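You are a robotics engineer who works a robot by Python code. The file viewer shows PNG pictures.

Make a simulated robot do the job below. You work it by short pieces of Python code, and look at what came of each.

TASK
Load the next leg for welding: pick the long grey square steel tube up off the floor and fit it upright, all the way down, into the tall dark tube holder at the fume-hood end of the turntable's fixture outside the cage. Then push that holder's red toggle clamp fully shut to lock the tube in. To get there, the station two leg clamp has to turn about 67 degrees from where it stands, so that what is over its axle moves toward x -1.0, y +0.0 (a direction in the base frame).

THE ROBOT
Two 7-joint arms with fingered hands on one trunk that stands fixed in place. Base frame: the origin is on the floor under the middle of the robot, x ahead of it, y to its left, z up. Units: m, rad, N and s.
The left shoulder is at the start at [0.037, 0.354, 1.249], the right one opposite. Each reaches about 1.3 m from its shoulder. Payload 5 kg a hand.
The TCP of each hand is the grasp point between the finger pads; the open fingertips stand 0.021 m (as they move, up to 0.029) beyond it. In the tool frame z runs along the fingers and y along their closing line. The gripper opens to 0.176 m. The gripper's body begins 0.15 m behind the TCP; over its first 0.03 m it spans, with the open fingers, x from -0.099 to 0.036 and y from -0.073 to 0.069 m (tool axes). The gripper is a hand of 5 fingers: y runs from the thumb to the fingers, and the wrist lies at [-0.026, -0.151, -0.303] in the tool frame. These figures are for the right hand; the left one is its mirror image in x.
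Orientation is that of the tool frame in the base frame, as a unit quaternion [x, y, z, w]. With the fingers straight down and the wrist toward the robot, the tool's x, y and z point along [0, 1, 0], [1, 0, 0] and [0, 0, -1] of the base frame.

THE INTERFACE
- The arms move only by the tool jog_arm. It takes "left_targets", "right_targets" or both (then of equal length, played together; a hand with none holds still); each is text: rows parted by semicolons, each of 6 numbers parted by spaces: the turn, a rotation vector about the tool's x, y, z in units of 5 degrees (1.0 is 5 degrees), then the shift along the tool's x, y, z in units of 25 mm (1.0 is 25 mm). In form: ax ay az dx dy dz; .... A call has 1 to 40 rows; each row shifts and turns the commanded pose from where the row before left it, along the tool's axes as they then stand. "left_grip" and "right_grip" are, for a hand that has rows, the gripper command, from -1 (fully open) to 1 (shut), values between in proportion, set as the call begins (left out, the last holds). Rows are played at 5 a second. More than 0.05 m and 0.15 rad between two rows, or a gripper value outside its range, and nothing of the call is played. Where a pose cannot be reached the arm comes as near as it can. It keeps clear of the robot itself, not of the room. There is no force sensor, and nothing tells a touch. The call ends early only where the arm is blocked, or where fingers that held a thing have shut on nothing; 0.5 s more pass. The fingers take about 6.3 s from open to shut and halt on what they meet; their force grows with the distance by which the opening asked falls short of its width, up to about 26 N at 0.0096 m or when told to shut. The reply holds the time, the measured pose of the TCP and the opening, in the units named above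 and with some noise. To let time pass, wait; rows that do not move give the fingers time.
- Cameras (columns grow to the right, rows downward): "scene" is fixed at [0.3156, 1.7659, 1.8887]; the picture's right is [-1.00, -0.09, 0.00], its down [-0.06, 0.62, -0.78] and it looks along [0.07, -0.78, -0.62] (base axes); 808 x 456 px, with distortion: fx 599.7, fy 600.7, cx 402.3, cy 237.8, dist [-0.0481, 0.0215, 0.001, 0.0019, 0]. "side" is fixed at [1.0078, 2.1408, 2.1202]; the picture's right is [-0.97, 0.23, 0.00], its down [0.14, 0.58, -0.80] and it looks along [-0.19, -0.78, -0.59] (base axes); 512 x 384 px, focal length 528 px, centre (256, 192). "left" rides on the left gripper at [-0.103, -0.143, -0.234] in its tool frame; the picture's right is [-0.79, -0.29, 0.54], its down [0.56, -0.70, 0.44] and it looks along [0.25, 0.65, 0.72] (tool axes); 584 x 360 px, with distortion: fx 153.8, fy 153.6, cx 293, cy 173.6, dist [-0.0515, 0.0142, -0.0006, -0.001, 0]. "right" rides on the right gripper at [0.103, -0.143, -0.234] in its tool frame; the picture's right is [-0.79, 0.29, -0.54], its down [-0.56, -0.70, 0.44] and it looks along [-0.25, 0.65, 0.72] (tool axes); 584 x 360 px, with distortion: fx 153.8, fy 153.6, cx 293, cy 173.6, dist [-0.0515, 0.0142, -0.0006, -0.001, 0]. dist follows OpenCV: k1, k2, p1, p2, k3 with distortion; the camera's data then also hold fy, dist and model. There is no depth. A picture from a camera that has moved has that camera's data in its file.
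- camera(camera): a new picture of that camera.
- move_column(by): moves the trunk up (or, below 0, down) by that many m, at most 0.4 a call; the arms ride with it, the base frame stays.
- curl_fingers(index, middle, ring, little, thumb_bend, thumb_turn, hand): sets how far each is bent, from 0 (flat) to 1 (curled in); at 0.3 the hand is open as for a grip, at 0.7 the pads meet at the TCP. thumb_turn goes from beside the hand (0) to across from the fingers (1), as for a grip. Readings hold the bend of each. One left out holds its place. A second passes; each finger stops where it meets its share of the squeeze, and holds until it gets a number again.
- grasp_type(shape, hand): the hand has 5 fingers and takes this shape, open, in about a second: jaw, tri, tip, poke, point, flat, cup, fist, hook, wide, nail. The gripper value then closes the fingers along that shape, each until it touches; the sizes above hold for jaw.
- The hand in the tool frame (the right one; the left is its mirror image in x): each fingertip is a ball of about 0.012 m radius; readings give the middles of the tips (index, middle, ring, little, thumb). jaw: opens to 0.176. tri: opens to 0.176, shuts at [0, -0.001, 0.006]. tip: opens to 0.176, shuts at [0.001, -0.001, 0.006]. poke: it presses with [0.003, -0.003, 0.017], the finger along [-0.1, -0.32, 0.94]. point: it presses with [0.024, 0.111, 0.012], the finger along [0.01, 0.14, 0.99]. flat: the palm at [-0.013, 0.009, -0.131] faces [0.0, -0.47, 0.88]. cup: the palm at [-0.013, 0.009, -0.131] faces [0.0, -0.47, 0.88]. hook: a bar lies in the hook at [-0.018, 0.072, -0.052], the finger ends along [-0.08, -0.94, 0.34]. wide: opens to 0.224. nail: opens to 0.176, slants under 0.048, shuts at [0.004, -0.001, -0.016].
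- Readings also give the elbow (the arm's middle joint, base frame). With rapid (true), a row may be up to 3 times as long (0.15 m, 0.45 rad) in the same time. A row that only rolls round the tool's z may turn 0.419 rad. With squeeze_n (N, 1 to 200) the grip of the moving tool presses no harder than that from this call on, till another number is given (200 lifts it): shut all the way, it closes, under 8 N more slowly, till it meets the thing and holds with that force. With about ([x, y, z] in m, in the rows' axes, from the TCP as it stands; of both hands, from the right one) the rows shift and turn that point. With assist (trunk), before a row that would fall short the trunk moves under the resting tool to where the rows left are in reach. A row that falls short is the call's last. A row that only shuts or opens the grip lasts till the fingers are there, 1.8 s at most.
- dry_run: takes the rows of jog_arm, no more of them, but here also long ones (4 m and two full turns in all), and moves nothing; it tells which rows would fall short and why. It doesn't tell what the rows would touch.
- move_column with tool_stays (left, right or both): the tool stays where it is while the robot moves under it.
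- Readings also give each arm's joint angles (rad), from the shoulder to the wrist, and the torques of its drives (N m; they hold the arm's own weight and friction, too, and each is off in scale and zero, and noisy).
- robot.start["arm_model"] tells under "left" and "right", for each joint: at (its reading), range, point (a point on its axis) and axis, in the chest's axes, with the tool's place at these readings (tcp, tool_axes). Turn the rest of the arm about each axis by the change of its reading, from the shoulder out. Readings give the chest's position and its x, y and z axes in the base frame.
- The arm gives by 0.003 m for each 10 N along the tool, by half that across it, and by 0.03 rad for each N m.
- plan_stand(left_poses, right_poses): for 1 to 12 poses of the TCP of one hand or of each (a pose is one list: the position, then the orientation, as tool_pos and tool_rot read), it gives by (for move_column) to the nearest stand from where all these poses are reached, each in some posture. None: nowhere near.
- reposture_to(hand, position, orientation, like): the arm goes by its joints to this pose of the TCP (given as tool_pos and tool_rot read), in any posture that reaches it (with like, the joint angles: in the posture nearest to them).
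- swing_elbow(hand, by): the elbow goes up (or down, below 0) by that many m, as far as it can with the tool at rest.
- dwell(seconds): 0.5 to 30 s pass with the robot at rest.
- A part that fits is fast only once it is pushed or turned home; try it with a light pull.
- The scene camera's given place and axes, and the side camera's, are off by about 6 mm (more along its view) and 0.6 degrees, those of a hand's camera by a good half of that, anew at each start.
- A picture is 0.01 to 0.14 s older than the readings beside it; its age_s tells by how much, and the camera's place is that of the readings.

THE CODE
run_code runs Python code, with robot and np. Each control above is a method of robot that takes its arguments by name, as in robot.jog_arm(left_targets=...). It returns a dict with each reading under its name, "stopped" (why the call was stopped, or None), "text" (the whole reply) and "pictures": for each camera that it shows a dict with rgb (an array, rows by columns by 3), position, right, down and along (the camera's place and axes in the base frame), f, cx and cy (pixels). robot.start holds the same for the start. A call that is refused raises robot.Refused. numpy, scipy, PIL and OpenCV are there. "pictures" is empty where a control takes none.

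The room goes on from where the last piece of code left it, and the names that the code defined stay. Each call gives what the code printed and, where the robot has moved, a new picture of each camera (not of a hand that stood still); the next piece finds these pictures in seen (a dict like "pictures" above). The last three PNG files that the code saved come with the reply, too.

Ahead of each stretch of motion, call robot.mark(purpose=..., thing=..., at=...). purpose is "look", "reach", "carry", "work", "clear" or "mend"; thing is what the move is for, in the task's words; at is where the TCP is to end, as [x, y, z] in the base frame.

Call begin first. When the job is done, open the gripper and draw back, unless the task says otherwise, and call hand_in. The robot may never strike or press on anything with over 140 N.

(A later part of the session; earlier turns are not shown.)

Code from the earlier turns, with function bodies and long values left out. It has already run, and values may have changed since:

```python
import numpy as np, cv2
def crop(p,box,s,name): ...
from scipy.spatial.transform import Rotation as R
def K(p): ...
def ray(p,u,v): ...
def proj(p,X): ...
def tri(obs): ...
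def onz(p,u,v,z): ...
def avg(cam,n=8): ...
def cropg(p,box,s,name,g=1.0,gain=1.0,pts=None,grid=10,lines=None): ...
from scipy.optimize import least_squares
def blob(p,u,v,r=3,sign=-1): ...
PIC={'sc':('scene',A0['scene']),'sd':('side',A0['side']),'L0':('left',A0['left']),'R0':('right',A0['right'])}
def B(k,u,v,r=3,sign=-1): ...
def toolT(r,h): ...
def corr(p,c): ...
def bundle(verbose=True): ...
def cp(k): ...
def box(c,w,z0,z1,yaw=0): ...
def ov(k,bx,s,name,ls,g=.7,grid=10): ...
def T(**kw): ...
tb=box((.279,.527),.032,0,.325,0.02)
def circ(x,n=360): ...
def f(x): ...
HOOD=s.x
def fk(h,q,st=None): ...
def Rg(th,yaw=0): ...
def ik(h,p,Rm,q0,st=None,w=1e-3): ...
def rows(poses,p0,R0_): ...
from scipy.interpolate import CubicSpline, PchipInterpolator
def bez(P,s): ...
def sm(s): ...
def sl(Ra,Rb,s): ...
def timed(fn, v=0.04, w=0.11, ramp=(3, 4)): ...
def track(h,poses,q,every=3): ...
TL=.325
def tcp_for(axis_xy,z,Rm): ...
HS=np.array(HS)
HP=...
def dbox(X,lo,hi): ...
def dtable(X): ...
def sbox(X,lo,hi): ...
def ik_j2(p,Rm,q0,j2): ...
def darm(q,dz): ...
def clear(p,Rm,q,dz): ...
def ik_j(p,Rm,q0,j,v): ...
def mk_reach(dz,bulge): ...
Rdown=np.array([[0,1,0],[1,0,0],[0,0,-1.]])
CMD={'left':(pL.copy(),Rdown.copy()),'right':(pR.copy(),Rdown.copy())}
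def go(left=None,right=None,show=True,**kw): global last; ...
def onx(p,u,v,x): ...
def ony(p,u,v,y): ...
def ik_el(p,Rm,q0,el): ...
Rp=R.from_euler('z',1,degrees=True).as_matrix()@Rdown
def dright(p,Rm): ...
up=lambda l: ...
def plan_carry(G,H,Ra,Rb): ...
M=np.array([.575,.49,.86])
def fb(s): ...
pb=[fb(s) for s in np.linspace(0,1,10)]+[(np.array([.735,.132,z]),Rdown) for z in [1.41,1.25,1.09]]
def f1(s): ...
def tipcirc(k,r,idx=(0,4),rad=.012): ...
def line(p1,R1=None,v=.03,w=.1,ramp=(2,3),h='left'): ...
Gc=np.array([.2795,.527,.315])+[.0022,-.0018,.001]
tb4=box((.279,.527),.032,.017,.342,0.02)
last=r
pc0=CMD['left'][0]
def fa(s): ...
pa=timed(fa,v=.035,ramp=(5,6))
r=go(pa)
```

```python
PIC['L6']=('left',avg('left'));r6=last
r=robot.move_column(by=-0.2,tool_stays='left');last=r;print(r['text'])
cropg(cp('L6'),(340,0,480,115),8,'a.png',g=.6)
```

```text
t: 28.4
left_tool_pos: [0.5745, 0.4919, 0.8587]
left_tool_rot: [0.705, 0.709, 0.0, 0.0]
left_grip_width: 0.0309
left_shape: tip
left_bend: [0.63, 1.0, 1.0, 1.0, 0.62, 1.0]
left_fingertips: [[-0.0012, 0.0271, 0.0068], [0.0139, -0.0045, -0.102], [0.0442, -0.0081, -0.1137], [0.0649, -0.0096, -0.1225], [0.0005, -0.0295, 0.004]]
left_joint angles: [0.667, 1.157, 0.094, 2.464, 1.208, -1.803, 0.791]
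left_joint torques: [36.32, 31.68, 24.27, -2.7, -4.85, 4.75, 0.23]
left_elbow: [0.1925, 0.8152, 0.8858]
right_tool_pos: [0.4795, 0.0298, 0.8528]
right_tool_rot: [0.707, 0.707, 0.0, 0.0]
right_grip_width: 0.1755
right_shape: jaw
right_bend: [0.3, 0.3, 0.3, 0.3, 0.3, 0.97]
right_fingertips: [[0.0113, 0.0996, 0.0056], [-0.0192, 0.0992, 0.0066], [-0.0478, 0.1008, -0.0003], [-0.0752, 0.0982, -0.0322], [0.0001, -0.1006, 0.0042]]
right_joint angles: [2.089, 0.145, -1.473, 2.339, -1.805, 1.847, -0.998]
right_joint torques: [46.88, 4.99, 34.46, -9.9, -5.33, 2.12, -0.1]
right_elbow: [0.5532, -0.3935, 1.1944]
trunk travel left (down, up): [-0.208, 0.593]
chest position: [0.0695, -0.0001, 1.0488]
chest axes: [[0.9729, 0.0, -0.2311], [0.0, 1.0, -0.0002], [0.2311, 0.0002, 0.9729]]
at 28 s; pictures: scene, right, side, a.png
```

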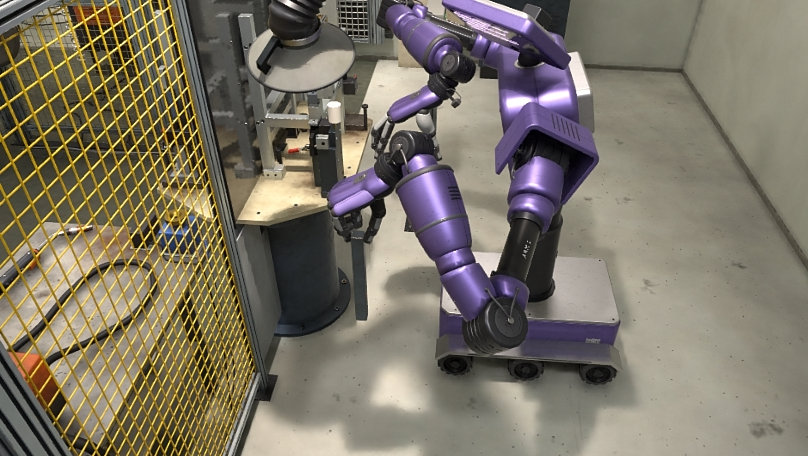

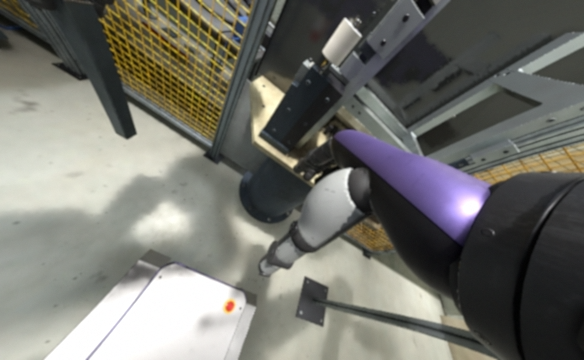

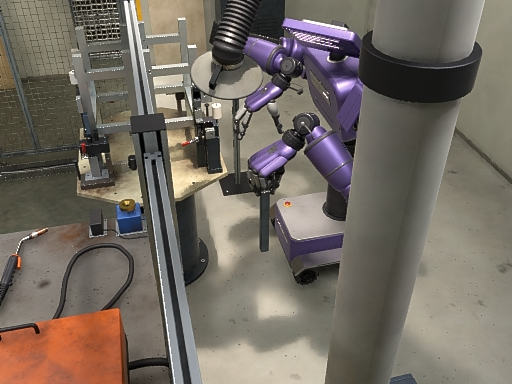

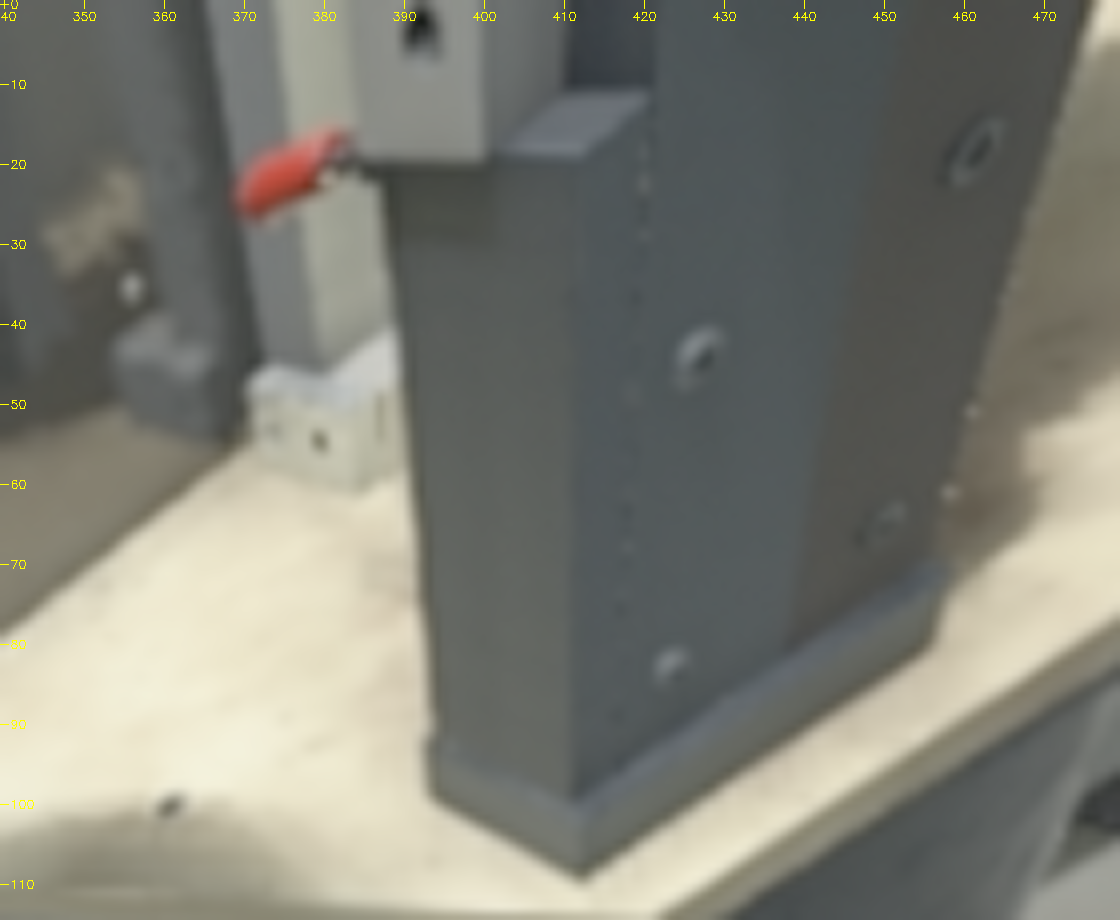

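```python
def fitST(r):
    def mk(x): return {'chest position':np.array(r['chest position'])+x[:3],'chest axes':(R.from_rotvec(x[3:]).as_matrix()@np.array(r['chest axes']).T).T}
    def f(x):
        o=[]
        for h in ['left','right']:
            a,b,_=fk(h,r[h+'_joint angles'],mk(x));p,Rm=toolT(r,h);o+=[a-p,.3*R.from_matrix(b@Rm.T).as_rotvec()]
        return np.concatenate(o)
    s=least_squares(f,np.zeros(6));print(s.x.round(4),s.fun.round(4));return mk(s.x)
ST=fitST(last);SH=fk('left',last['left_joint angles'],ST)[2][1];print(SH)
pRn,RRn=toolT(last,'right');PR=fk('right',last['right_joint angles'],ST)[2]
CMD['right']=(CMD['right'][0]-[0,0,.2],Rdown)
RS=np.vstack([np.c_[pRn+(HS[:,:3]*[-1,1,1])@RRn.T,HS[:,3]]]+[np.r_[pRn+RRn@np.array(t),.025] for t in last['right_fingertips']]+[np.r_[PR[3]+(PR[5]-PR[3])*s,.08] for s in np.linspace(0,.85,6)])
PIC['sc7']=('scene',avg('scene'));PIC['sd7']=('side',avg('side'));PIC['R7']=('right',avg('right'));PIC['L7']=('left',avg('left'));r7=last
cropg(cp('sc7'),(370,0,620,150),4,'a.png');cropg(cp('sd7'),(230,0,380,120),6,'b.png');cropg(cp('R7'),(240,0,440,170),5,'c.png',g=.7)
for nm,cpts in {'a':[M,[.545,.40,1.0],[.46,.22,1.17],[.52,.17,1.36]],'b':[M,[.565,.40,.98],[.50,.18,1.15],[.56,.16,1.36]],'c':[M,[.58,.40,.97],[.54,.18,1.13],[.58,.16,1.36]]}.items():
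    pb=[(bez(cpts,s),Rdown) for s in np.linspace(0,1,11)[1:]]+[(np.array([.735,.132,z]),Rdown) for z in [1.41,1.25,1.09]]
    print(nm,robot.dry_run(left_targets=rows(pb,*CMD['left']))['text'].split('\n')[0])
    q=np.array(last['left_joint angles'])
    for i,(p,Rm) in enumerate(pb):
        q,e=ik('left',p,Rm,q,ST);print(p.round(3),q.round(2),'%.3f'%e,clear(p,Rm,q,0),round(dright(p,Rm),3),(fk('left',q,ST)[2][3]).round(2))
```

```text
[ 0.0183  0.     -0.0025  0.0001  0.0142  0.0011] [ 0.0002 -0.0002  0.0001 -0.0001  0.0003  0.0002 -0.0002  0.0002 -0.0001
 -0.0001 -0.0002  0.0002]
[0.08945306 0.3538142  1.04526823]
a every row is in reach
[0.565 0.461 0.903] [ 0.95  1.1  -0.07  2.47  1.28 -1.94  0.88] 0.000 (0.156, 0.131, 0.297) 0.175 [0.27 0.8  0.9 ]
[0.552 0.427 0.948] [ 1.25  1.08 -0.26  2.47  1.38 -2.01  1.01] 0.000 (0.128, 0.113, 0.275) 0.155 [0.31 0.79 0.95]
[0.539 0.391 0.994] [ 1.58  1.08 -0.52  2.45  1.51 -2.01  1.16] 0.000 (0.118, 0.093, 0.251) 0.148 [0.34 0.79 1.02]
[0.525 0.353 1.042] [ 1.88  1.02 -0.73  2.41  1.62 -2.01  1.27] 0.000 (0.112, 0.084, 0.226) 0.157 [0.37 0.77 1.09]
[0.514 0.315 1.091] [ 2.1   0.94 -0.87  2.34  1.71 -2.01  1.36] 0.000 (0.115, 0.062, 0.199) 0.167 [0.39 0.74 1.16]
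[0.505 0.278 1.142] [ 2.27  0.85 -0.97  2.25  1.78 -2.01  1.41] 0.000 (0.123, 0.044, 0.172) 0.155 [0.4  0.71 1.22]
[0.5   0.244 1.195] [ 2.4   0.76 -1.04  2.14  1.83 -2.01  1.43] 0.000 (0.136, 0.032, 0.16) 0.14 [0.4  0.67 1.28]
[0.5   0.214 1.248] [ 2.52  0.68 -1.1   2.    1.85 -2.01  1.4 ] 0.000 (0.15, 0.032, 0.185) 0.116 [0.39 0.64 1.33]
[0.506 0.189 1.304] [ 2.61  0.6  -1.16  1.85  1.86 -2.01  1.34] 0.000 (0.164, 0.048, 0.172) 0.091 [0.38 0.61 1.37]
[0.52 0.17 1.36] [ 2.69  0.53 -1.22  1.68  1.86 -2.01  1.25] 0.000 (0.178, 0.068, 0.155) 0.079 [0.36 0.58 1.4 ]
[0.735 0.132 1.41 ] [ 2.64  0.29 -1.38  1.12  1.63 -1.87  0.85] 0.000 (0.097, 0.084, 0.043) 0.195 [0.41 0.46 1.41]
[0.735 0.132 1.25 ] [ 2.48  0.46 -1.4   1.56  1.6  -1.75  1.1 ] 0.000 (0.042, 0.065, -0.033) 0.152 [0.44 0.55 1.34]
[0.735 0.132 1.09 ] [ 2.34  0.56 -1.47  1.85  1.49 -1.63  1.28] 0.000 (0.0, 0.088, -0.04) 0.133 [0.47 0.59 1.27]
b every row is in reach
[0.571 0.459 0.897] [ 0.94  1.09 -0.08  2.47  1.26 -1.93  0.87] 0.000 (0.155, 0.129, 0.293) 0.176 [0.27 0.8  0.89]
[0.564 0.423 0.938] [ 1.22  1.06 -0.28  2.46  1.34 -2.01  1.  ] 0.000 (0.123, 0.109, 0.266) 0.152 [0.32 0.78 0.94]
[0.556 0.383 0.981] [ 1.54  1.04 -0.53  2.44  1.45 -2.01  1.15] 0.000 (0.105, 0.089, 0.235) 0.14 [0.36 0.78 1.01]
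[0.548 0.341 1.027] [ 1.83  0.98 -0.74  2.4   1.55 -2.01  1.27] 0.000 (0.092, 0.076, 0.203) 0.145 [0.39 0.76 1.08]
[0.541 0.299 1.076] [ 2.04  0.89 -0.88  2.32  1.63 -2.01  1.36] 0.000 (0.087, 0.06, 0.171) 0.151 [0.41 0.72 1.15]
[0.536 0.259 1.128] [ 2.21  0.8  -0.97  2.23  1.69 -2.01  1.41] 0.000 (0.087, 0.045, 0.139) 0.154 [0.42 0.69 1.21]
[0.535 0.223 1.182] [ 2.34  0.71 -1.04  2.11  1.74 -2.01  1.42] 0.000 (0.097, 0.033, 0.134) 0.128 [0.42 0.65 1.26]
[0.538 0.193 1.239] [ 2.45  0.63 -1.09  1.97  1.77 -2.01  1.38] 0.000 (0.108, 0.027, 0.142) 0.098 [0.42 0.62 1.31]
[0.546 0.172 1.298] [ 2.55  0.56 -1.15  1.81  1.78 -2.01  1.31] 0.000 (0.126, 0.046, 0.13) 0.076 [0.4  0.59 1.36]
[0.56 0.16 1.36] [ 2.64  0.49 -1.21  1.62  1.78 -2.01  1.2 ] 0.000 (0.146, 0.059, 0.114) 0.082 [0.39 0.56 1.39]
[0.735 0.132 1.41 ] [ 2.61  0.29 -1.33  1.12  1.59 -1.89  0.85] 0.000 (0.087, 0.084, 0.043) 0.195 [0.42 0.46 1.41]
[0.735 0.132 1.25 ] [ 2.45  0.46 -1.36  1.56  1.57 -1.78  1.1 ] 0.000 (0.032, 0.065, -0.033) 0.152 [0.45 0.54 1.33]
[0.735 0.132 1.09 ] [ 2.3   0.56 -1.43  1.85  1.47 -1.67  1.28] 0.000 (0.0, 0.088, -0.04) 0.133 [0.48 0.59 1.26]
c every row is in reach
[0.575 0.459 0.895] [ 0.94  1.09 -0.08  2.46  1.24 -1.93  0.87] 0.000 (0.154, 0.127, 0.291) 0.177 [0.27 0.79 0.89]
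[0.574 0.423 0.932] [ 1.2   1.04 -0.27  2.45  1.3  -2.01  0.98] 0.000 (0.119, 0.104, 0.26) 0.154 [0.32 0.78 0.93]
[0.571 0.383 0.973] [ 1.5   1.02 -0.52  2.43  1.4  -2.01  1.12] 0.000 (0.095, 0.086, 0.228) 0.141 [0.36 0.77 0.99]
[0.567 0.341 1.017] [ 1.77  0.96 -0.73  2.38  1.49 -2.01  1.23] 0.000 (0.08, 0.066, 0.193) 0.144 [0.39 0.75 1.06]
[0.564 0.299 1.065] [ 1.98  0.88 -0.87  2.31  1.56 -2.01  1.32] 0.000 (0.068, 0.061, 0.159) 0.152 [0.42 0.72 1.13]
[0.562 0.259 1.116] [ 2.14  0.79 -0.96  2.21  1.63 -2.01  1.37] 0.000 (0.065, 0.035, 0.126) 0.158 [0.43 0.69 1.19]
[0.562 0.223 1.171] [ 2.28  0.7  -1.03  2.09  1.67 -2.01  1.38] 0.000 (0.071, 0.026, 0.123) 0.129 [0.44 0.65 1.25]
[0.565 0.193 1.23 ] [ 2.4   0.62 -1.09  1.95  1.71 -2.01  1.35] 0.000 (0.086, 0.02, 0.117) 0.1 [0.43 0.62 1.3 ]
[0.57  0.172 1.293] [ 2.51  0.55 -1.14  1.78  1.73 -2.01  1.28] 0.000 (0.106, 0.038, 0.105) 0.08 [0.42 0.59 1.34]
[0.58 0.16 1.36] [ 2.61  0.48 -1.2   1.59  1.74 -2.01  1.18] 0.000 (0.132, 0.053, 0.094) 0.09 [0.4  0.56 1.39]
[0.735 0.132 1.41 ] [ 2.6   0.29 -1.31  1.12  1.57 -1.9   0.85] 0.000 (0.082, 0.084, 0.043) 0.195 [0.42 0.46 1.4 ]
[0.735 0.132 1.25 ] [ 2.44  0.46 -1.34  1.56  1.56 -1.8   1.1 ] 0.000 (0.027, 0.065, -0.033) 0.152 [0.46 0.54 1.33]
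[0.735 0.132 1.09 ] [ 2.28  0.56 -1.41  1.85  1.46 -1.68  1.28] 0.000 (0.0, 0.088, -0.04) 0.133 [0.48 0.59 1.25]
at 28 s; pictures: scene, side, a.png, b.png, c.png
```

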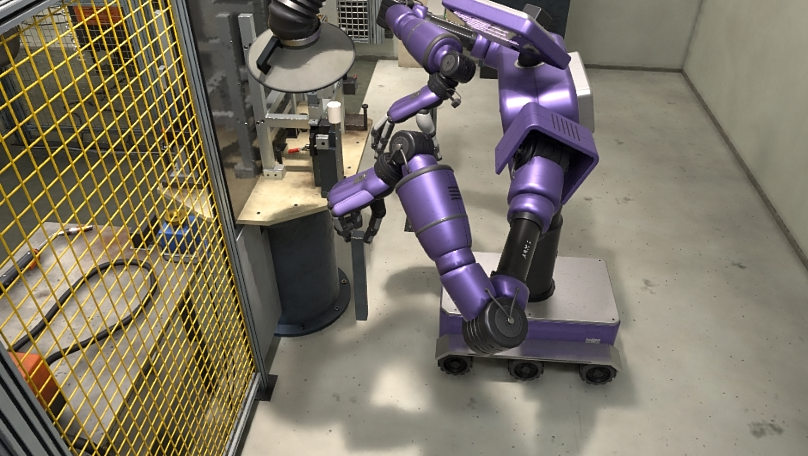

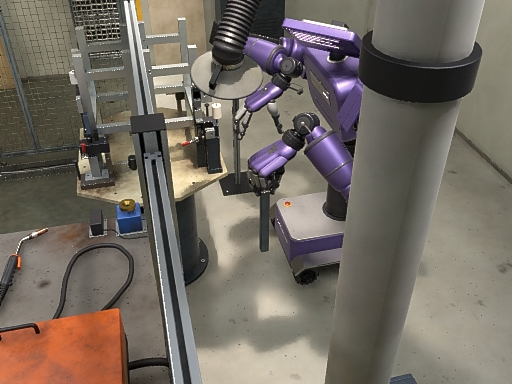

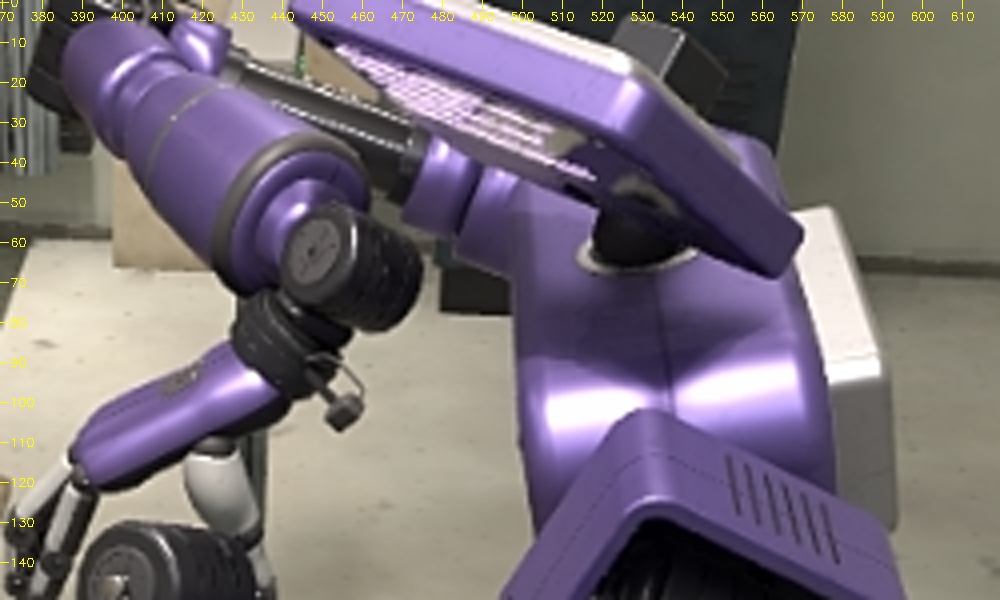

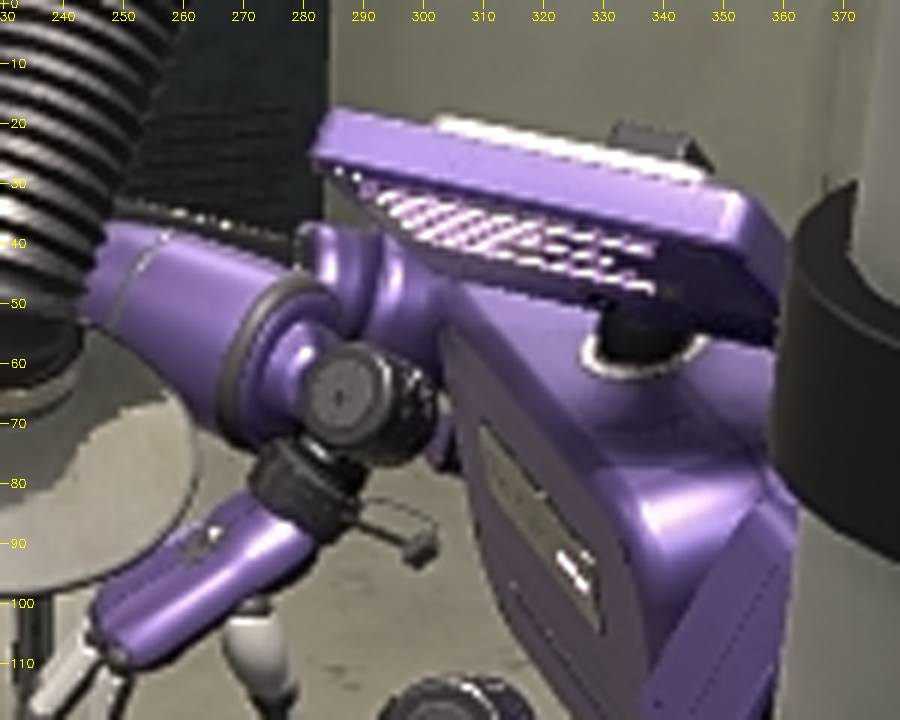

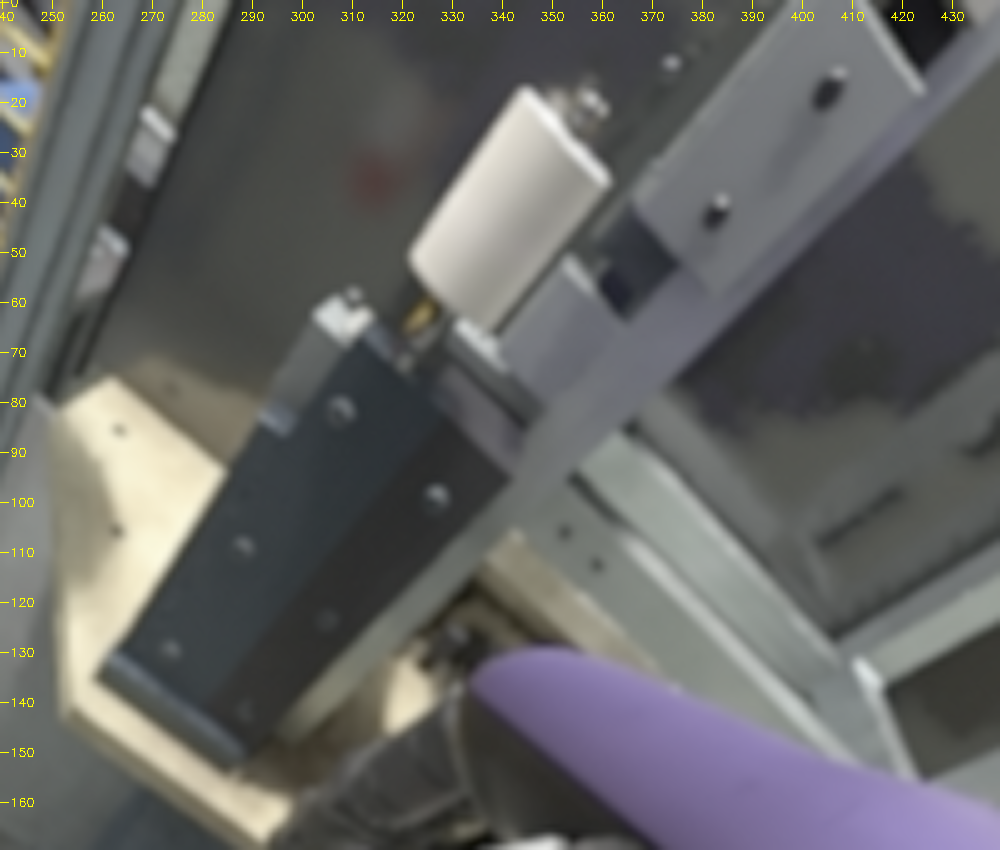

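```python
for j3 in [-1.4,-1.8,-2.1,-2.3,-2.5]:
    o=[];q=np.array([2.6,.3,-1.4,1.2,1.6,-1.8,.85])
    for z in [1.41,1.32,1.24,1.16,1.095]:
        p=np.array([.735,.132,z]);q,e=ik_j(p,Rdown,q,2,j3);o.append((clear(p,Rdown,q,0)[0],round(q[0],2),round(q[2],2),round(fk('left',q,ST)[2][3][2],3)))
    print(j3,o)
cpts=[M,[.56,.39,.96],[.52,.17,1.06],[.45,.16,1.25],[.47,.15,1.42],[.62,.138,1.415]]
pb=[(bez(cpts,s),Rdown) for s in np.linspace(0,1,17)[1:]]+[(np.array([.735,.132,z]),Rdown) for z in [1.41]]
print(robot.dry_run(left_targets=rows(pb,*CMD['left']))['text'].split('\n')[0])
q=np.array(last['left_joint angles'])
for i,(p,Rm) in enumerate(pb):
    q,e=ik('left',p,Rm,q,ST);print(p.round(3),q.round(2),'%.3f'%e,clear(p,Rm,q,0),round(dright(p,Rm),3),(fk('left',q,ST)[2][3]).round(2))
print('head',T(sc7=(527,19),sd7=(352,32)))
print('hose',T(sc7=(299,2),sd7=(231,37)))
```

```text
-1.4 [(0.1, 2.65, -1.4, 1.414), (0.071, 2.56, -1.4, 1.374), (0.036, 2.47, -1.4, 1.336), (0.0, 2.37, -1.4, 1.294), (0.0, 2.29, -1.4, 1.256)]
-1.8 [(0.147, 2.86, -1.8, 1.466), (0.118, 2.81, -1.8, 1.442), (0.096, 2.75, -1.8, 1.417), (0.041, 2.68, -1.8, 1.388), (0.002, 2.61, -1.8, 1.36)]
-2.1 [(0.171, 2.97, -2.03, 1.491), (0.146, 2.97, -2.06, 1.481), (0.125, 2.96, -2.1, 1.471), (0.071, 2.9, -2.1, 1.452), (0.036, 2.84, -2.1, 1.433)]
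-2.3 [(0.171, 2.97, -2.03, 1.491), (0.145, 2.97, -2.06, 1.481), (0.125, 2.97, -2.12, 1.474), (0.078, 2.97, -2.19, 1.47), (0.052, 2.97, -2.27, 1.471)]
-2.5 [(0.17, 2.97, -2.05, 1.491), (0.145, 2.97, -2.07, 1.481), (0.124, 2.97, -2.12, 1.474), (0.077, 2.97, -2.2, 1.471), (0.051, 2.97, -2.27, 1.471)]
every row is in reach
[0.569 0.455 0.891] [ 0.93  1.09 -0.08  2.48  1.25 -1.93  0.88] 0.000 (0.159, 0.133, 0.29) 0.17 [0.27 0.79 0.89]
[0.562 0.415 0.924] [ 1.2   1.05 -0.28  2.49  1.31 -2.01  1.02] 0.000 (0.131, 0.118, 0.259) 0.139 [0.32 0.78 0.93]
[0.553 0.373 0.958] [ 1.49  1.03 -0.53  2.48  1.41 -2.01  1.17] 0.000 (0.117, 0.11, 0.228) 0.118 [0.36 0.77 0.99]
[0.542 0.332 0.995] [ 1.75  0.97 -0.72  2.46  1.51 -2.01  1.31] 0.000 (0.106, 0.101, 0.199) 0.113 [0.39 0.75 1.06]
[0.531 0.294 1.035] [ 1.95  0.89 -0.85  2.41  1.6  -2.01  1.41] 0.000 (0.099, 0.101, 0.172) 0.121 [0.42 0.73 1.12]
[0.52  0.26  1.076] [ 2.11  0.81 -0.93  2.35  1.68 -2.01  1.48] 0.000 (0.095, 0.086, 0.149) 0.118 [0.43 0.7  1.18]
[0.51  0.231 1.12 ] [ 2.24  0.74 -0.98  2.27  1.74 -2.01  1.52] 0.000 (0.096, 0.079, 0.15) 0.116 [0.43 0.67 1.23]
[0.501 0.207 1.165] [ 2.35  0.68 -1.03  2.18  1.79 -2.01  1.52] 0.000 (0.105, 0.072, 0.159) 0.11 [0.43 0.65 1.27]
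[0.496 0.188 1.21 ] [ 2.45  0.64 -1.07  2.08  1.83 -2.01  1.5 ] 0.000 (0.117, 0.061, 0.164) 0.09 [0.42 0.62 1.31]
[0.494 0.174 1.254] [ 2.53  0.59 -1.1   1.97  1.85 -2.01  1.46] 0.000 (0.134, 0.065, 0.181) 0.077 [0.4  0.61 1.34]
[0.497 0.163 1.297] [ 2.61  0.56 -1.15  1.86  1.87 -2.01  1.4 ] 0.000 (0.152, 0.075, 0.177) 0.065 [0.38 0.59 1.37]
[0.506 0.155 1.335] [ 2.66  0.52 -1.19  1.75  1.87 -2.01  1.33] 0.000 (0.165, 0.078, 0.168) 0.058 [0.37 0.57 1.39]
[0.522 0.15  1.368] [ 2.7   0.49 -1.22  1.64  1.85 -2.01  1.25] 0.000 (0.171, 0.086, 0.152) 0.063 [0.36 0.56 1.41]
[0.546 0.145 1.394] [ 2.72  0.45 -1.25  1.54  1.82 -2.01  1.18] 0.000 (0.167, 0.091, 0.13) 0.078 [0.36 0.54 1.42]
[0.578 0.142 1.41 ] [ 2.71  0.42 -1.27  1.44  1.77 -2.    1.1 ] 0.000 (0.155, 0.084, 0.104) 0.099 [0.37 0.52 1.42]
[0.62  0.138 1.415] [ 2.69  0.38 -1.3   1.35  1.72 -1.97  1.03] 0.000 (0.138, 0.076, 0.07) 0.125 [0.38 0.51 1.42]
[0.735 0.132 1.41 ] [ 2.63  0.29 -1.37  1.12  1.62 -1.88  0.85] 0.000 (0.095, 0.084, 0.043) 0.195 [0.41 0.46 1.41]
head (array([0.1622, 0.2499, 1.3892]), [array([-0.1,  0.6]), array([ 0. , -0.4])])
hose (array([0.6831, 0.4465, 1.4802]), [array([ 0.2, -1.5]), array([-0.,  1.])])
at 28 s; pictures: scene, side
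```

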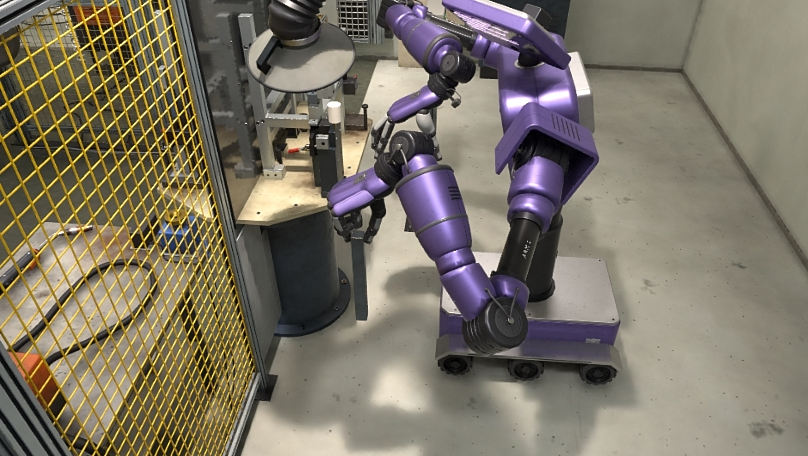

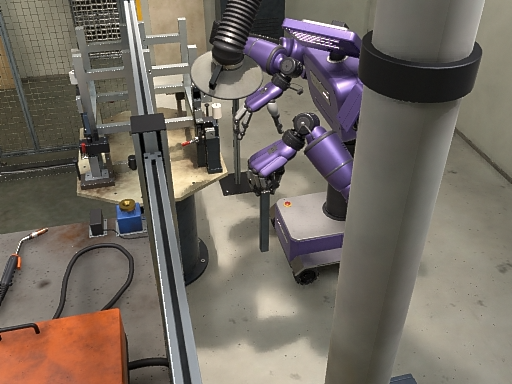

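```python
from scipy.ndimage import map_coordinates
W=.032
def tubeT(x): return x[:3],R.from_rotvec([x[3],x[4],0]).as_matrix()@R.from_euler('z',x[5]).as_matrix()   # origin = bottom centre
def tubelines(x):
    c,Rm=tubeT(x);return [c+np.linspace(l[i],l[i+1],8)@Rm.T for l in box((0,0),W,0,TL) for i in range(len(l)-1)]
def sil(x,p,zmax,zmin=0.01):
    c,Rm=tubeT(x);o=Rm.T@(p['position']-c);h=W/2;out=[]
    for a in (1,-1):
        for b in (1,-1):
            if (a*o[0]>h)!=(b*o[1]>h):
                out+=[(np.array([a*h,b*h,z]),np.array([0,0,1.])) for z in np.arange(zmin,zmax,.008)]
    if zmin<=.01:
      for ax in (0,1):
        for a in (1,-1):
            if (a*o[ax]>h)!=(o[2]<0):
                for t in np.linspace(-.01,.01,5):
                    v=np.zeros(3);v[ax]=a*h;v[1-ax]=t;d=np.zeros(3);d[1-ax]=1;out.append((v,d))
    return np.array([a for a,_ in out]),np.array([b for _,b in out])
def fit_tube(x,views,iters=(4,2.5,1.5),prior=None,zmin=.01):
    x=np.array(x,float)
    for rng in iters:
        meas=[]
        for k,zmax in views.items():
            p=cp(k);V,Dv=sil(x,p,zmax,zmin);c,Rm=tubeT(x)
            uv=proj(p,c+V@Rm.T);t=proj(p,c+(V+.001*Dv)@Rm.T)-uv;t/=np.linalg.norm(t,axis=1)[:,None];n=np.c_[-t[:,1],t[:,0]]
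            s=np.arange(-rng-.7,rng+.71,.1);P=uv[:,None]+s[None,:,None]*n[:,None]
            I=np.stack([map_coordinates(p['rgbf'][...,ch],[P[...,1],P[...,0]],order=3,mode='nearest') for ch in range(3)],-1)
            g=np.linalg.norm(I[:,14:]-I[:,:-14],axis=2);j=g.argmax(1);ok=(j>0)&(j<g.shape[1]-1)&(g.max(1)>10)&(uv[:,1]>2)&(uv[:,0]>2)
            meas.append((k,p,V[ok],(uv+n*s[7:-7][j][:,None])[ok],n[ok]))
        def f(y,parts=False):
            c,Rm=tubeT(y);o=[((proj(p,c+V@Rm.T)-m)*n).sum(1) for k,p,V,m,n in meas]
            if parts: return o
            if prior is not None: o.append((c+Rm@[0,0,TL]-prior)/.002)
            return np.concatenate(o)
        x=least_squares(f,x,loss='cauchy',f_scale=.5,x_scale=.01).x
    print('bottom',x[:3].round(4),'tilt/yaw deg',np.degrees(x[3:]).round(2),'top',(x[:3]+tubeT(x)[1]@[0,0,TL]).round(4),{m[0]:(len(e),round(np.median(e),2),round(e.std(),2)) for m,e in zip(meas,f(x,True))})
    return x
pn,Rn=toolT(r7,'left');print(pn)
x7=fit_tube(np.r_[pn+[-.002,0,-.316],0,0,0],{'sc7':.25,'sd7':.25,'R7':.2,'L7':.26})
ov('sc7',(335,215,385,330),8,'a.png',tubelines(x7));ov('R7',(40,0,160,150),6,'b.png',tubelines(x7));ov('L7',(270,180,365,250),9,'c.png',tubelines(x7))
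```

```text
[0.5745 0.4919 0.8587]
bottom [0.5747 0.4934 0.5434] tilt/yaw deg [ 0.39  0.2  -0.48] top [0.5758 0.4912 0.8684] {'sc7': (70, 0.11, 0.34), 'sd7': (70, -0.29, 0.2), 'R7': (54, 0.09, 0.42), 'L7': (71, -0.02, 0.17)}
at 28 s; pictures: a.png, b.png, c.png
```

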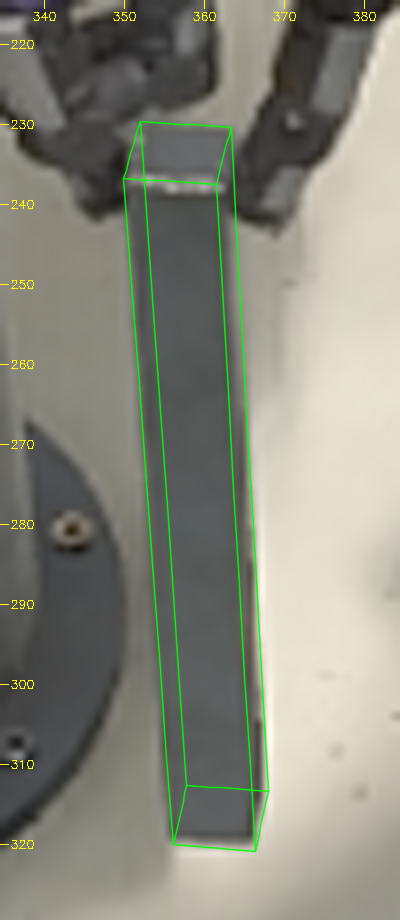

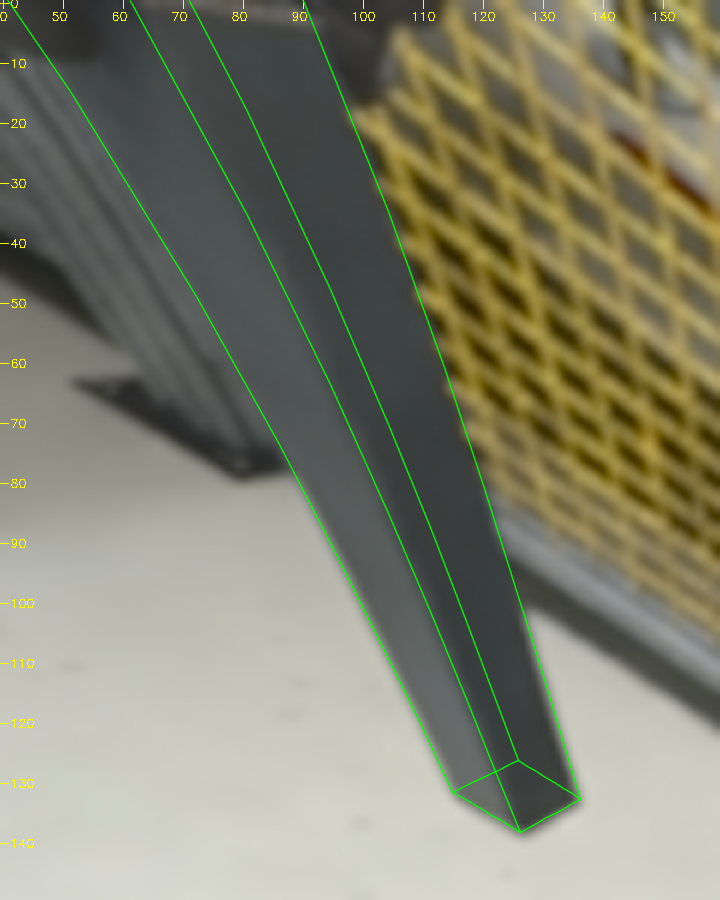

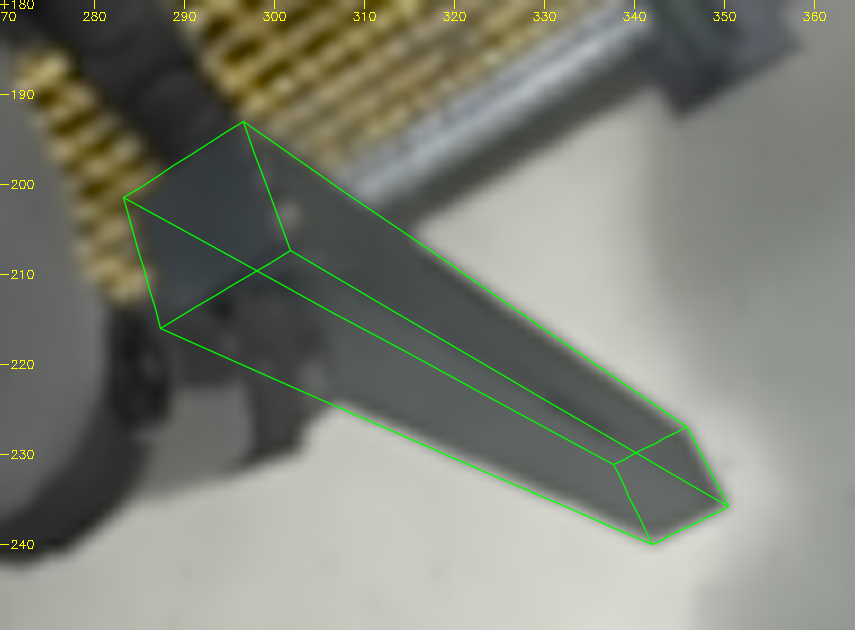

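```python
way=np.array([M,[.553,.373,.958],[.525,.26,1.08],[.512,.19,1.21],[.525,.158,1.325],[.575,.145,1.395],[.65,.137,1.415],[.735,.132,1.412]])
u=np.r_[0,np.cumsum(np.linalg.norm(np.diff(way,axis=0),axis=1))];cs=CubicSpline(u/u[-1],way,bc_type='natural')
pb=timed(lambda s:(cs(s),Rdown),v=.033,ramp=(5,8));print(len(pb))
t=robot.dry_run(left_targets=rows(pb,*CMD['left']))['text'].split('\n')[0];print(t)
q=np.array(last['left_joint angles']);cl=[]
for i,(p,Rm) in enumerate(pb):
    q,e=ik('left',p,Rm,q,ST);cl.append(clear(p,Rm,q,0)+(dright(p,Rm),))
print(np.min(cl,0))
if t.startswith('every row') and np.min(cl,0)[1]>.045:
    robot.mark(purpose='carry',thing='long grey square steel tube',at=[.735,.132,1.10])
    r=go(pb)
```

```text
33
every row is in reach
[0.088      0.05       0.043      0.06332499]
left err mm [ 0.9  1.6 -2.5] deg [0.   0.   0.32]
stopped None
t: 36.4
left_tool_pos: [0.7359, 0.1336, 1.4095]
left_tool_rot: [0.705, 0.709, 0.0, 0.0]
left_grip_width: 0.0309
left_shape: tip
left_bend: [0.63, 1.0, 1.0, 1.0, 0.62, 1.0]
left_fingertips: [[-0.0012, 0.0271, 0.0068], [0.0139, -0.0045, -0.102], [0.0437, -0.0077, -0.1149], [0.0649, -0.0096, -0.1225], [-0.0003, -0.0287, 0.004]]
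left_joint angles: [2.63, 0.293, -1.365, 1.117, 1.613, -1.88, 0.852]
left_joint torques: [56.73, 7.97, 19.52, -14.37, -4.98, 4.6, 0.16]
left_elbow: [0.3949, 0.465, 1.4129]
left joints allow a turn about the tool's z of: [1.571, -1.047]
trunk travel left (down, up): [-0.208, 0.593]
chest position: [0.0697, -0.0002, 1.0488]
chest axes: [[0.9729, -0.0002, -0.2312], [0.0001, 1.0, -0.0001], [0.2312, 0.0001, 0.9729]]
at 36 s; pictures: scene, left, side
```

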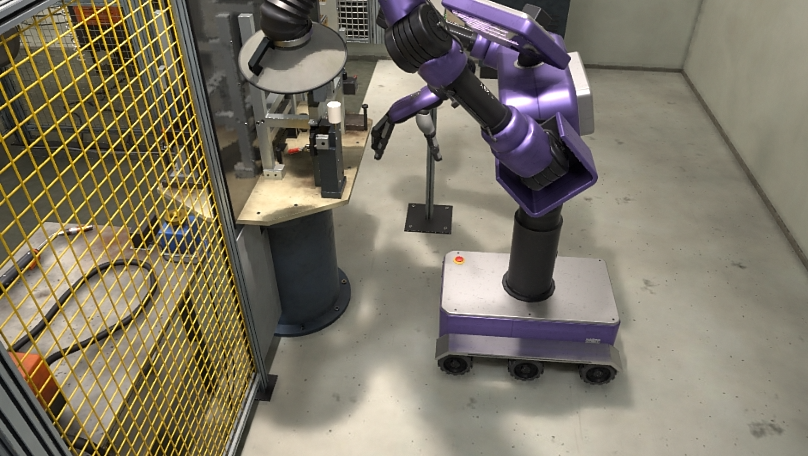

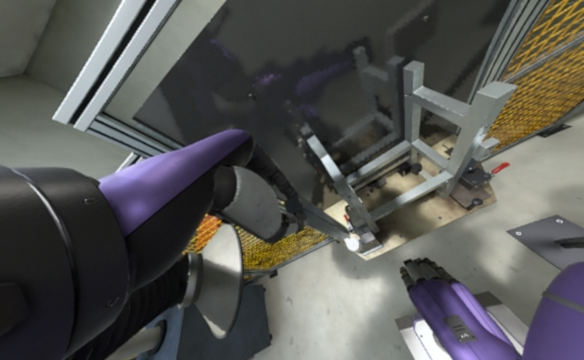

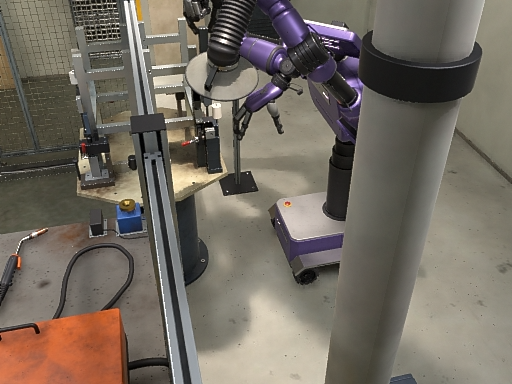

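```python
PIC['sc8']=('scene',avg('scene'));PIC['sd8']=('side',avg('side'));PIC['R8']=('right',avg('right'));PIC['L8']=('left',avg('left'));r8=last
ov('sc8',(225,0,385,130),6,'a.png',[circ(HOOD,60)],g=.8)
ov('sd8',(170,0,290,130),7,'b.png',[circ(HOOD,60)],g=.8)
ov('L8',(80,150,400,360),3.5,'c.png',[circ(HOOD,60)],g=.6,grid=20)
```

```text
at 36 s; pictures: a.png, b.png, c.png
```

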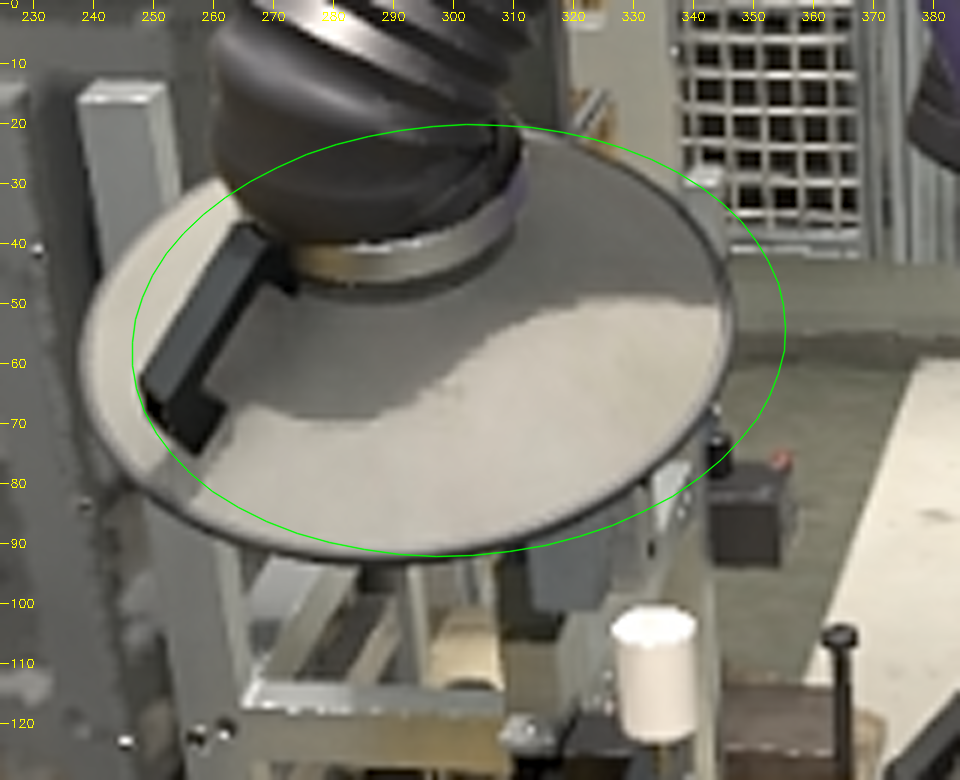

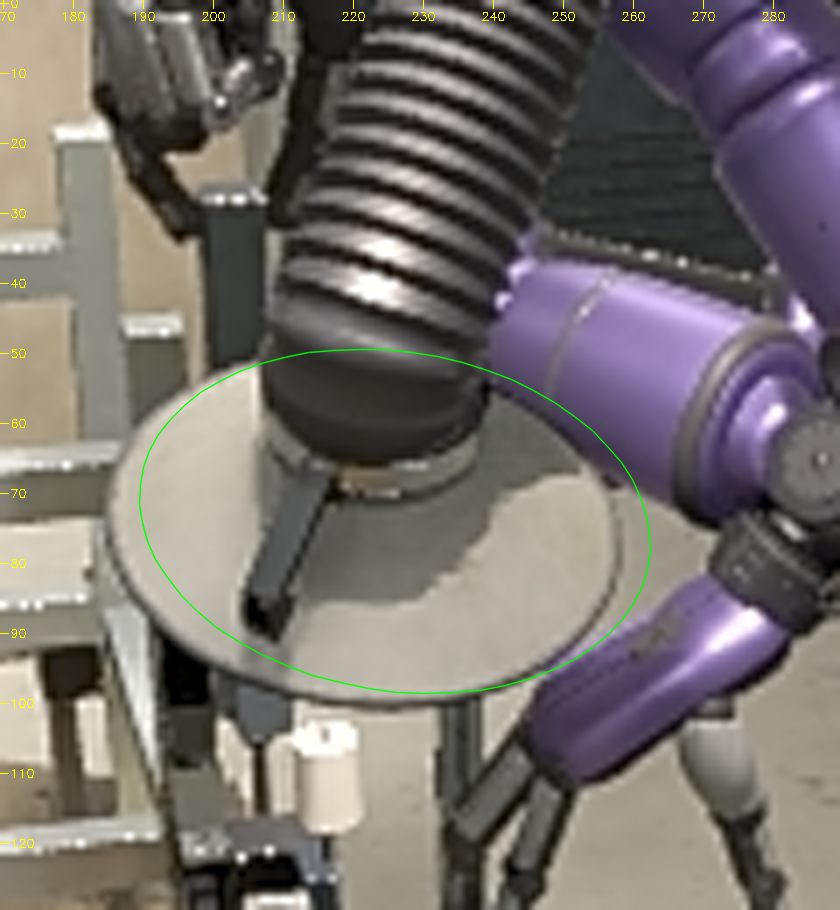

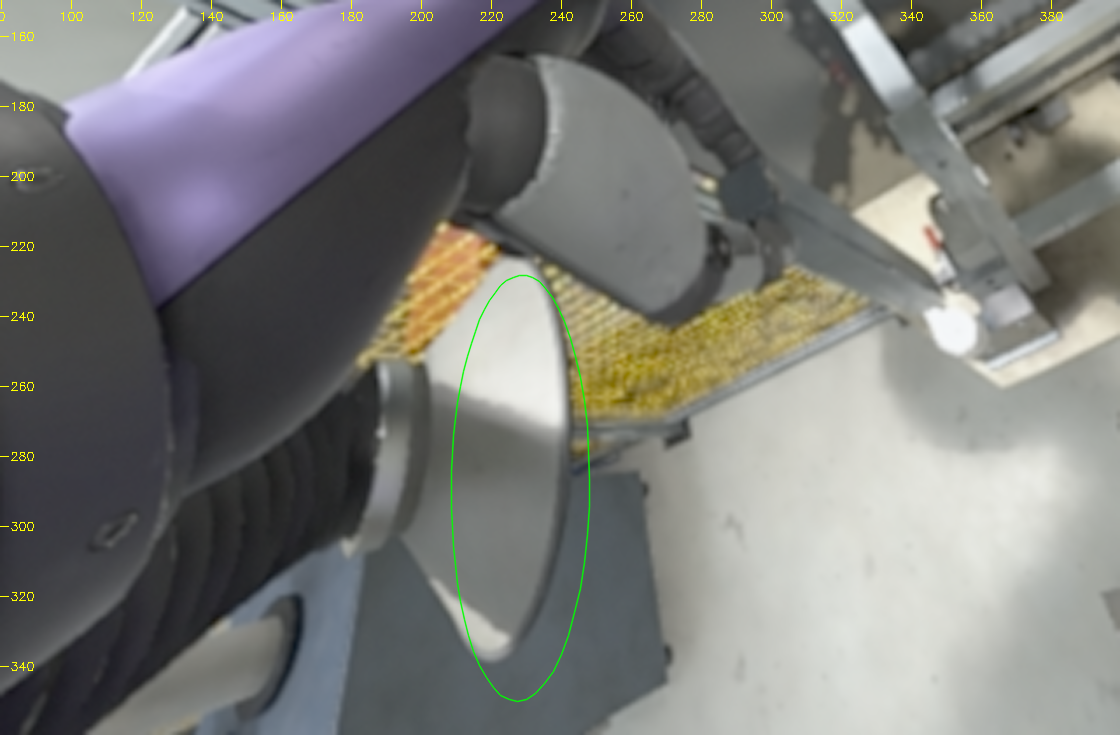

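```python
HOOD0=HOOD.copy();HP0=HP.copy()
rim={'sc8':[(237.7,60),(347.3,53),(289,93.3),(257,87),(327,84),(328,26),(255,33.5)],'sd8':[(184.8,72),(258.5,75),(227,100.8),(197,91.8),(250,91.5),(200,53.2)],'L8':[(242.7,275),(226,222),(220,338.5),(235,316),(239,245)]}
def f(x):
    out=[]
    for k,l in rim.items():
        uv=proj(cp(k),circ(x,3000))
        out+=[np.linalg.norm(uv-q,axis=1).min() for q in l]
    return out
s=least_squares(f,HOOD0+[.02,.01,0,0,0,0],x_scale=.01,diff_step=1e-3);HOOD=s.x;print(HOOD0.round(4),s.x.round(4),np.round(s.fun,1))
q=np.array(r7['left_joint angles'])
for i,(p,Rm) in enumerate(pb):
    q,e=ik('left',p,Rm,q,ST);c=p+HS[:,:3]@Rm.T;d=np.linalg.norm(c[:,None]-HP0,axis=2)-HS[:,3][:,None];a,b=np.unravel_index(d.argmin(),d.shape)
    print(i,p.round(3),clear(p,Rm,q,0),HS[a],HP0[b].round(3))
cropg(cp('L1'),(100,230,260,340),7,'a.png',g=.7)
ov('L1',(100,230,260,340),7,'b.png',[circ(HOOD0,60)],g=.7)
```

```text
[ 0.6987  0.4197  1.3458  0.129  -0.3087 -0.077 ] [ 0.7174  0.4273  1.347   0.1288 -0.3356 -0.0383] [0.5 0.4 0.3 0.1 1.2 0.2 0.6 0.5 0.8 0.3 0.9 0.7 0.3 1.  1.4 0.5 1.4 0.5]
0 [0.574 0.486 0.863] (0.189, 0.152, 0.314) [ 0.026 -0.151 -0.303  0.07 ] [0.582 0.477 1.318]
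1 [0.573 0.478 0.87 ] (0.181, 0.148, 0.308) [ 0.026 -0.151 -0.303  0.07 ] [0.576 0.464 1.322]
2 [0.571 0.465 0.88 ] (0.17, 0.141, 0.298) [ 0.026 -0.151 -0.303  0.07 ] [0.576 0.464 1.322]
3 [0.568 0.449 0.893] (0.156, 0.133, 0.286) [ 0.026 -0.151 -0.303  0.07 ] [0.571 0.451 1.325]
4 [0.564 0.429 0.91 ] (0.141, 0.124, 0.27) [ 0.026 -0.151 -0.303  0.07 ] [0.571 0.451 1.325]
5 [0.56  0.405 0.93 ] (0.127, 0.116, 0.252) [ 0.026 -0.151 -0.303  0.07 ] [0.568 0.438 1.329]
6 [0.555 0.381 0.951] (0.119, 0.112, 0.234) [ 0.026 -0.151 -0.303  0.07 ] [0.566 0.425 1.334]
7 [0.549 0.358 0.972] (0.116, 0.105, 0.217) [ 0.026 -0.09  -0.25   0.055] [0.566 0.425 1.334]
8 [0.544 0.335 0.994] (0.105, 0.1, 0.2) [ 0.026 -0.09  -0.25   0.055] [0.568 0.398 1.342]
9 [0.538 0.313 1.016] (0.099, 0.098, 0.185) [ 0.026 -0.09  -0.25   0.055] [0.57  0.385 1.347]
10 [0.533 0.292 1.04 ] (0.096, 0.096, 0.169) [ 0.075 -0.02  -0.19   0.032] [0.566 0.411 1.338]
11 [0.528 0.272 1.064] (0.093, 0.086, 0.155) [ 0.075 -0.02  -0.19   0.032] [0.57  0.385 1.347]
12 [0.523 0.253 1.09 ] (0.09, 0.078, 0.141) [ 0.075 -0.02  -0.19   0.032] [0.575 0.372 1.351]
13 [0.52  0.236 1.116] (0.09, 0.075, 0.14) [ 0.075 -0.02  -0.19   0.032] [0.58  0.36  1.355]
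14 [0.516 0.22  1.144] (0.094, 0.066, 0.144) [ 0.075  0.02  -0.155  0.03 ] [0.587 0.348 1.36 ]
15 [0.514 0.206 1.172] (0.099, 0.061, 0.146) [ 0.075  0.02  -0.155  0.03 ] [0.596 0.338 1.364]
16 [0.512 0.193 1.201] (0.105, 0.054, 0.153) [ 0.075  0.06  -0.12   0.028] [0.605 0.328 1.368]
17 [0.512 0.182 1.231] (0.115, 0.05, 0.165) [ 0.075  0.06  -0.12   0.028] [0.616 0.319 1.371]
18 [0.513 0.173 1.262] (0.126, 0.056, 0.163) [ 0.075  0.06  -0.12   0.028] [0.616 0.319 1.371]
19 [0.516 0.165 1.292] (0.138, 0.065, 0.158) [ 0.075  0.07  -0.06   0.02 ] [0.627 0.311 1.375]
20 [0.524 0.158 1.323] (0.147, 0.065, 0.15) [ 0.075  0.07  -0.06   0.02 ] [0.639 0.305 1.378]
21 [0.537 0.153 1.351] (0.153, 0.07, 0.137) [ 0.075  0.07  -0.06   0.02 ] [0.639 0.305 1.378]
22 [0.555 0.149 1.377] (0.154, 0.079, 0.119) [ 0.075  0.07  -0.06   0.02 ] [0.652 0.3   1.38 ]
23 [0.579 0.144 1.397] (0.148, 0.078, 0.099) [0.075 0.03  0.    0.015] [0.639 0.305 1.378]
24 [0.608 0.141 1.409] (0.138, 0.074, 0.076) [0.075 0.03  0.    0.015] [0.666 0.296 1.383]
25 [0.636 0.138 1.414] (0.127, 0.072, 0.057) [0.075 0.03  0.    0.015] [0.68  0.294 1.384]
26 [0.661 0.136 1.415] (0.118, 0.072, 0.046) [0.075 0.03  0.    0.015] [0.694 0.293 1.386]
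27 [0.682 0.135 1.415] (0.11, 0.073, 0.044) [0.075 0.03  0.    0.015] [0.708 0.293 1.387]
28 [0.7   0.134 1.415] (0.103, 0.076, 0.044) [0.075 0.03  0.    0.015] [0.722 0.295 1.387]
29 [0.714 0.133 1.414] (0.097, 0.079, 0.043) [0.075 0.03  0.    0.015] [0.722 0.295 1.387]
30 [0.724 0.133 1.413] (0.093, 0.082, 0.043) [0.075 0.03  0.    0.015] [0.735 0.299 1.387]
31 [0.731 0.132 1.412] (0.09, 0.083, 0.044) [0.075 0.03  0.    0.015] [0.735 0.299 1.387]
32 [0.735 0.132 1.412] (0.088, 0.085, 0.045) [0.075 0.03  0.    0.015] [0.735 0.299 1.387]
at 36 s; pictures: a.png, b.png
```

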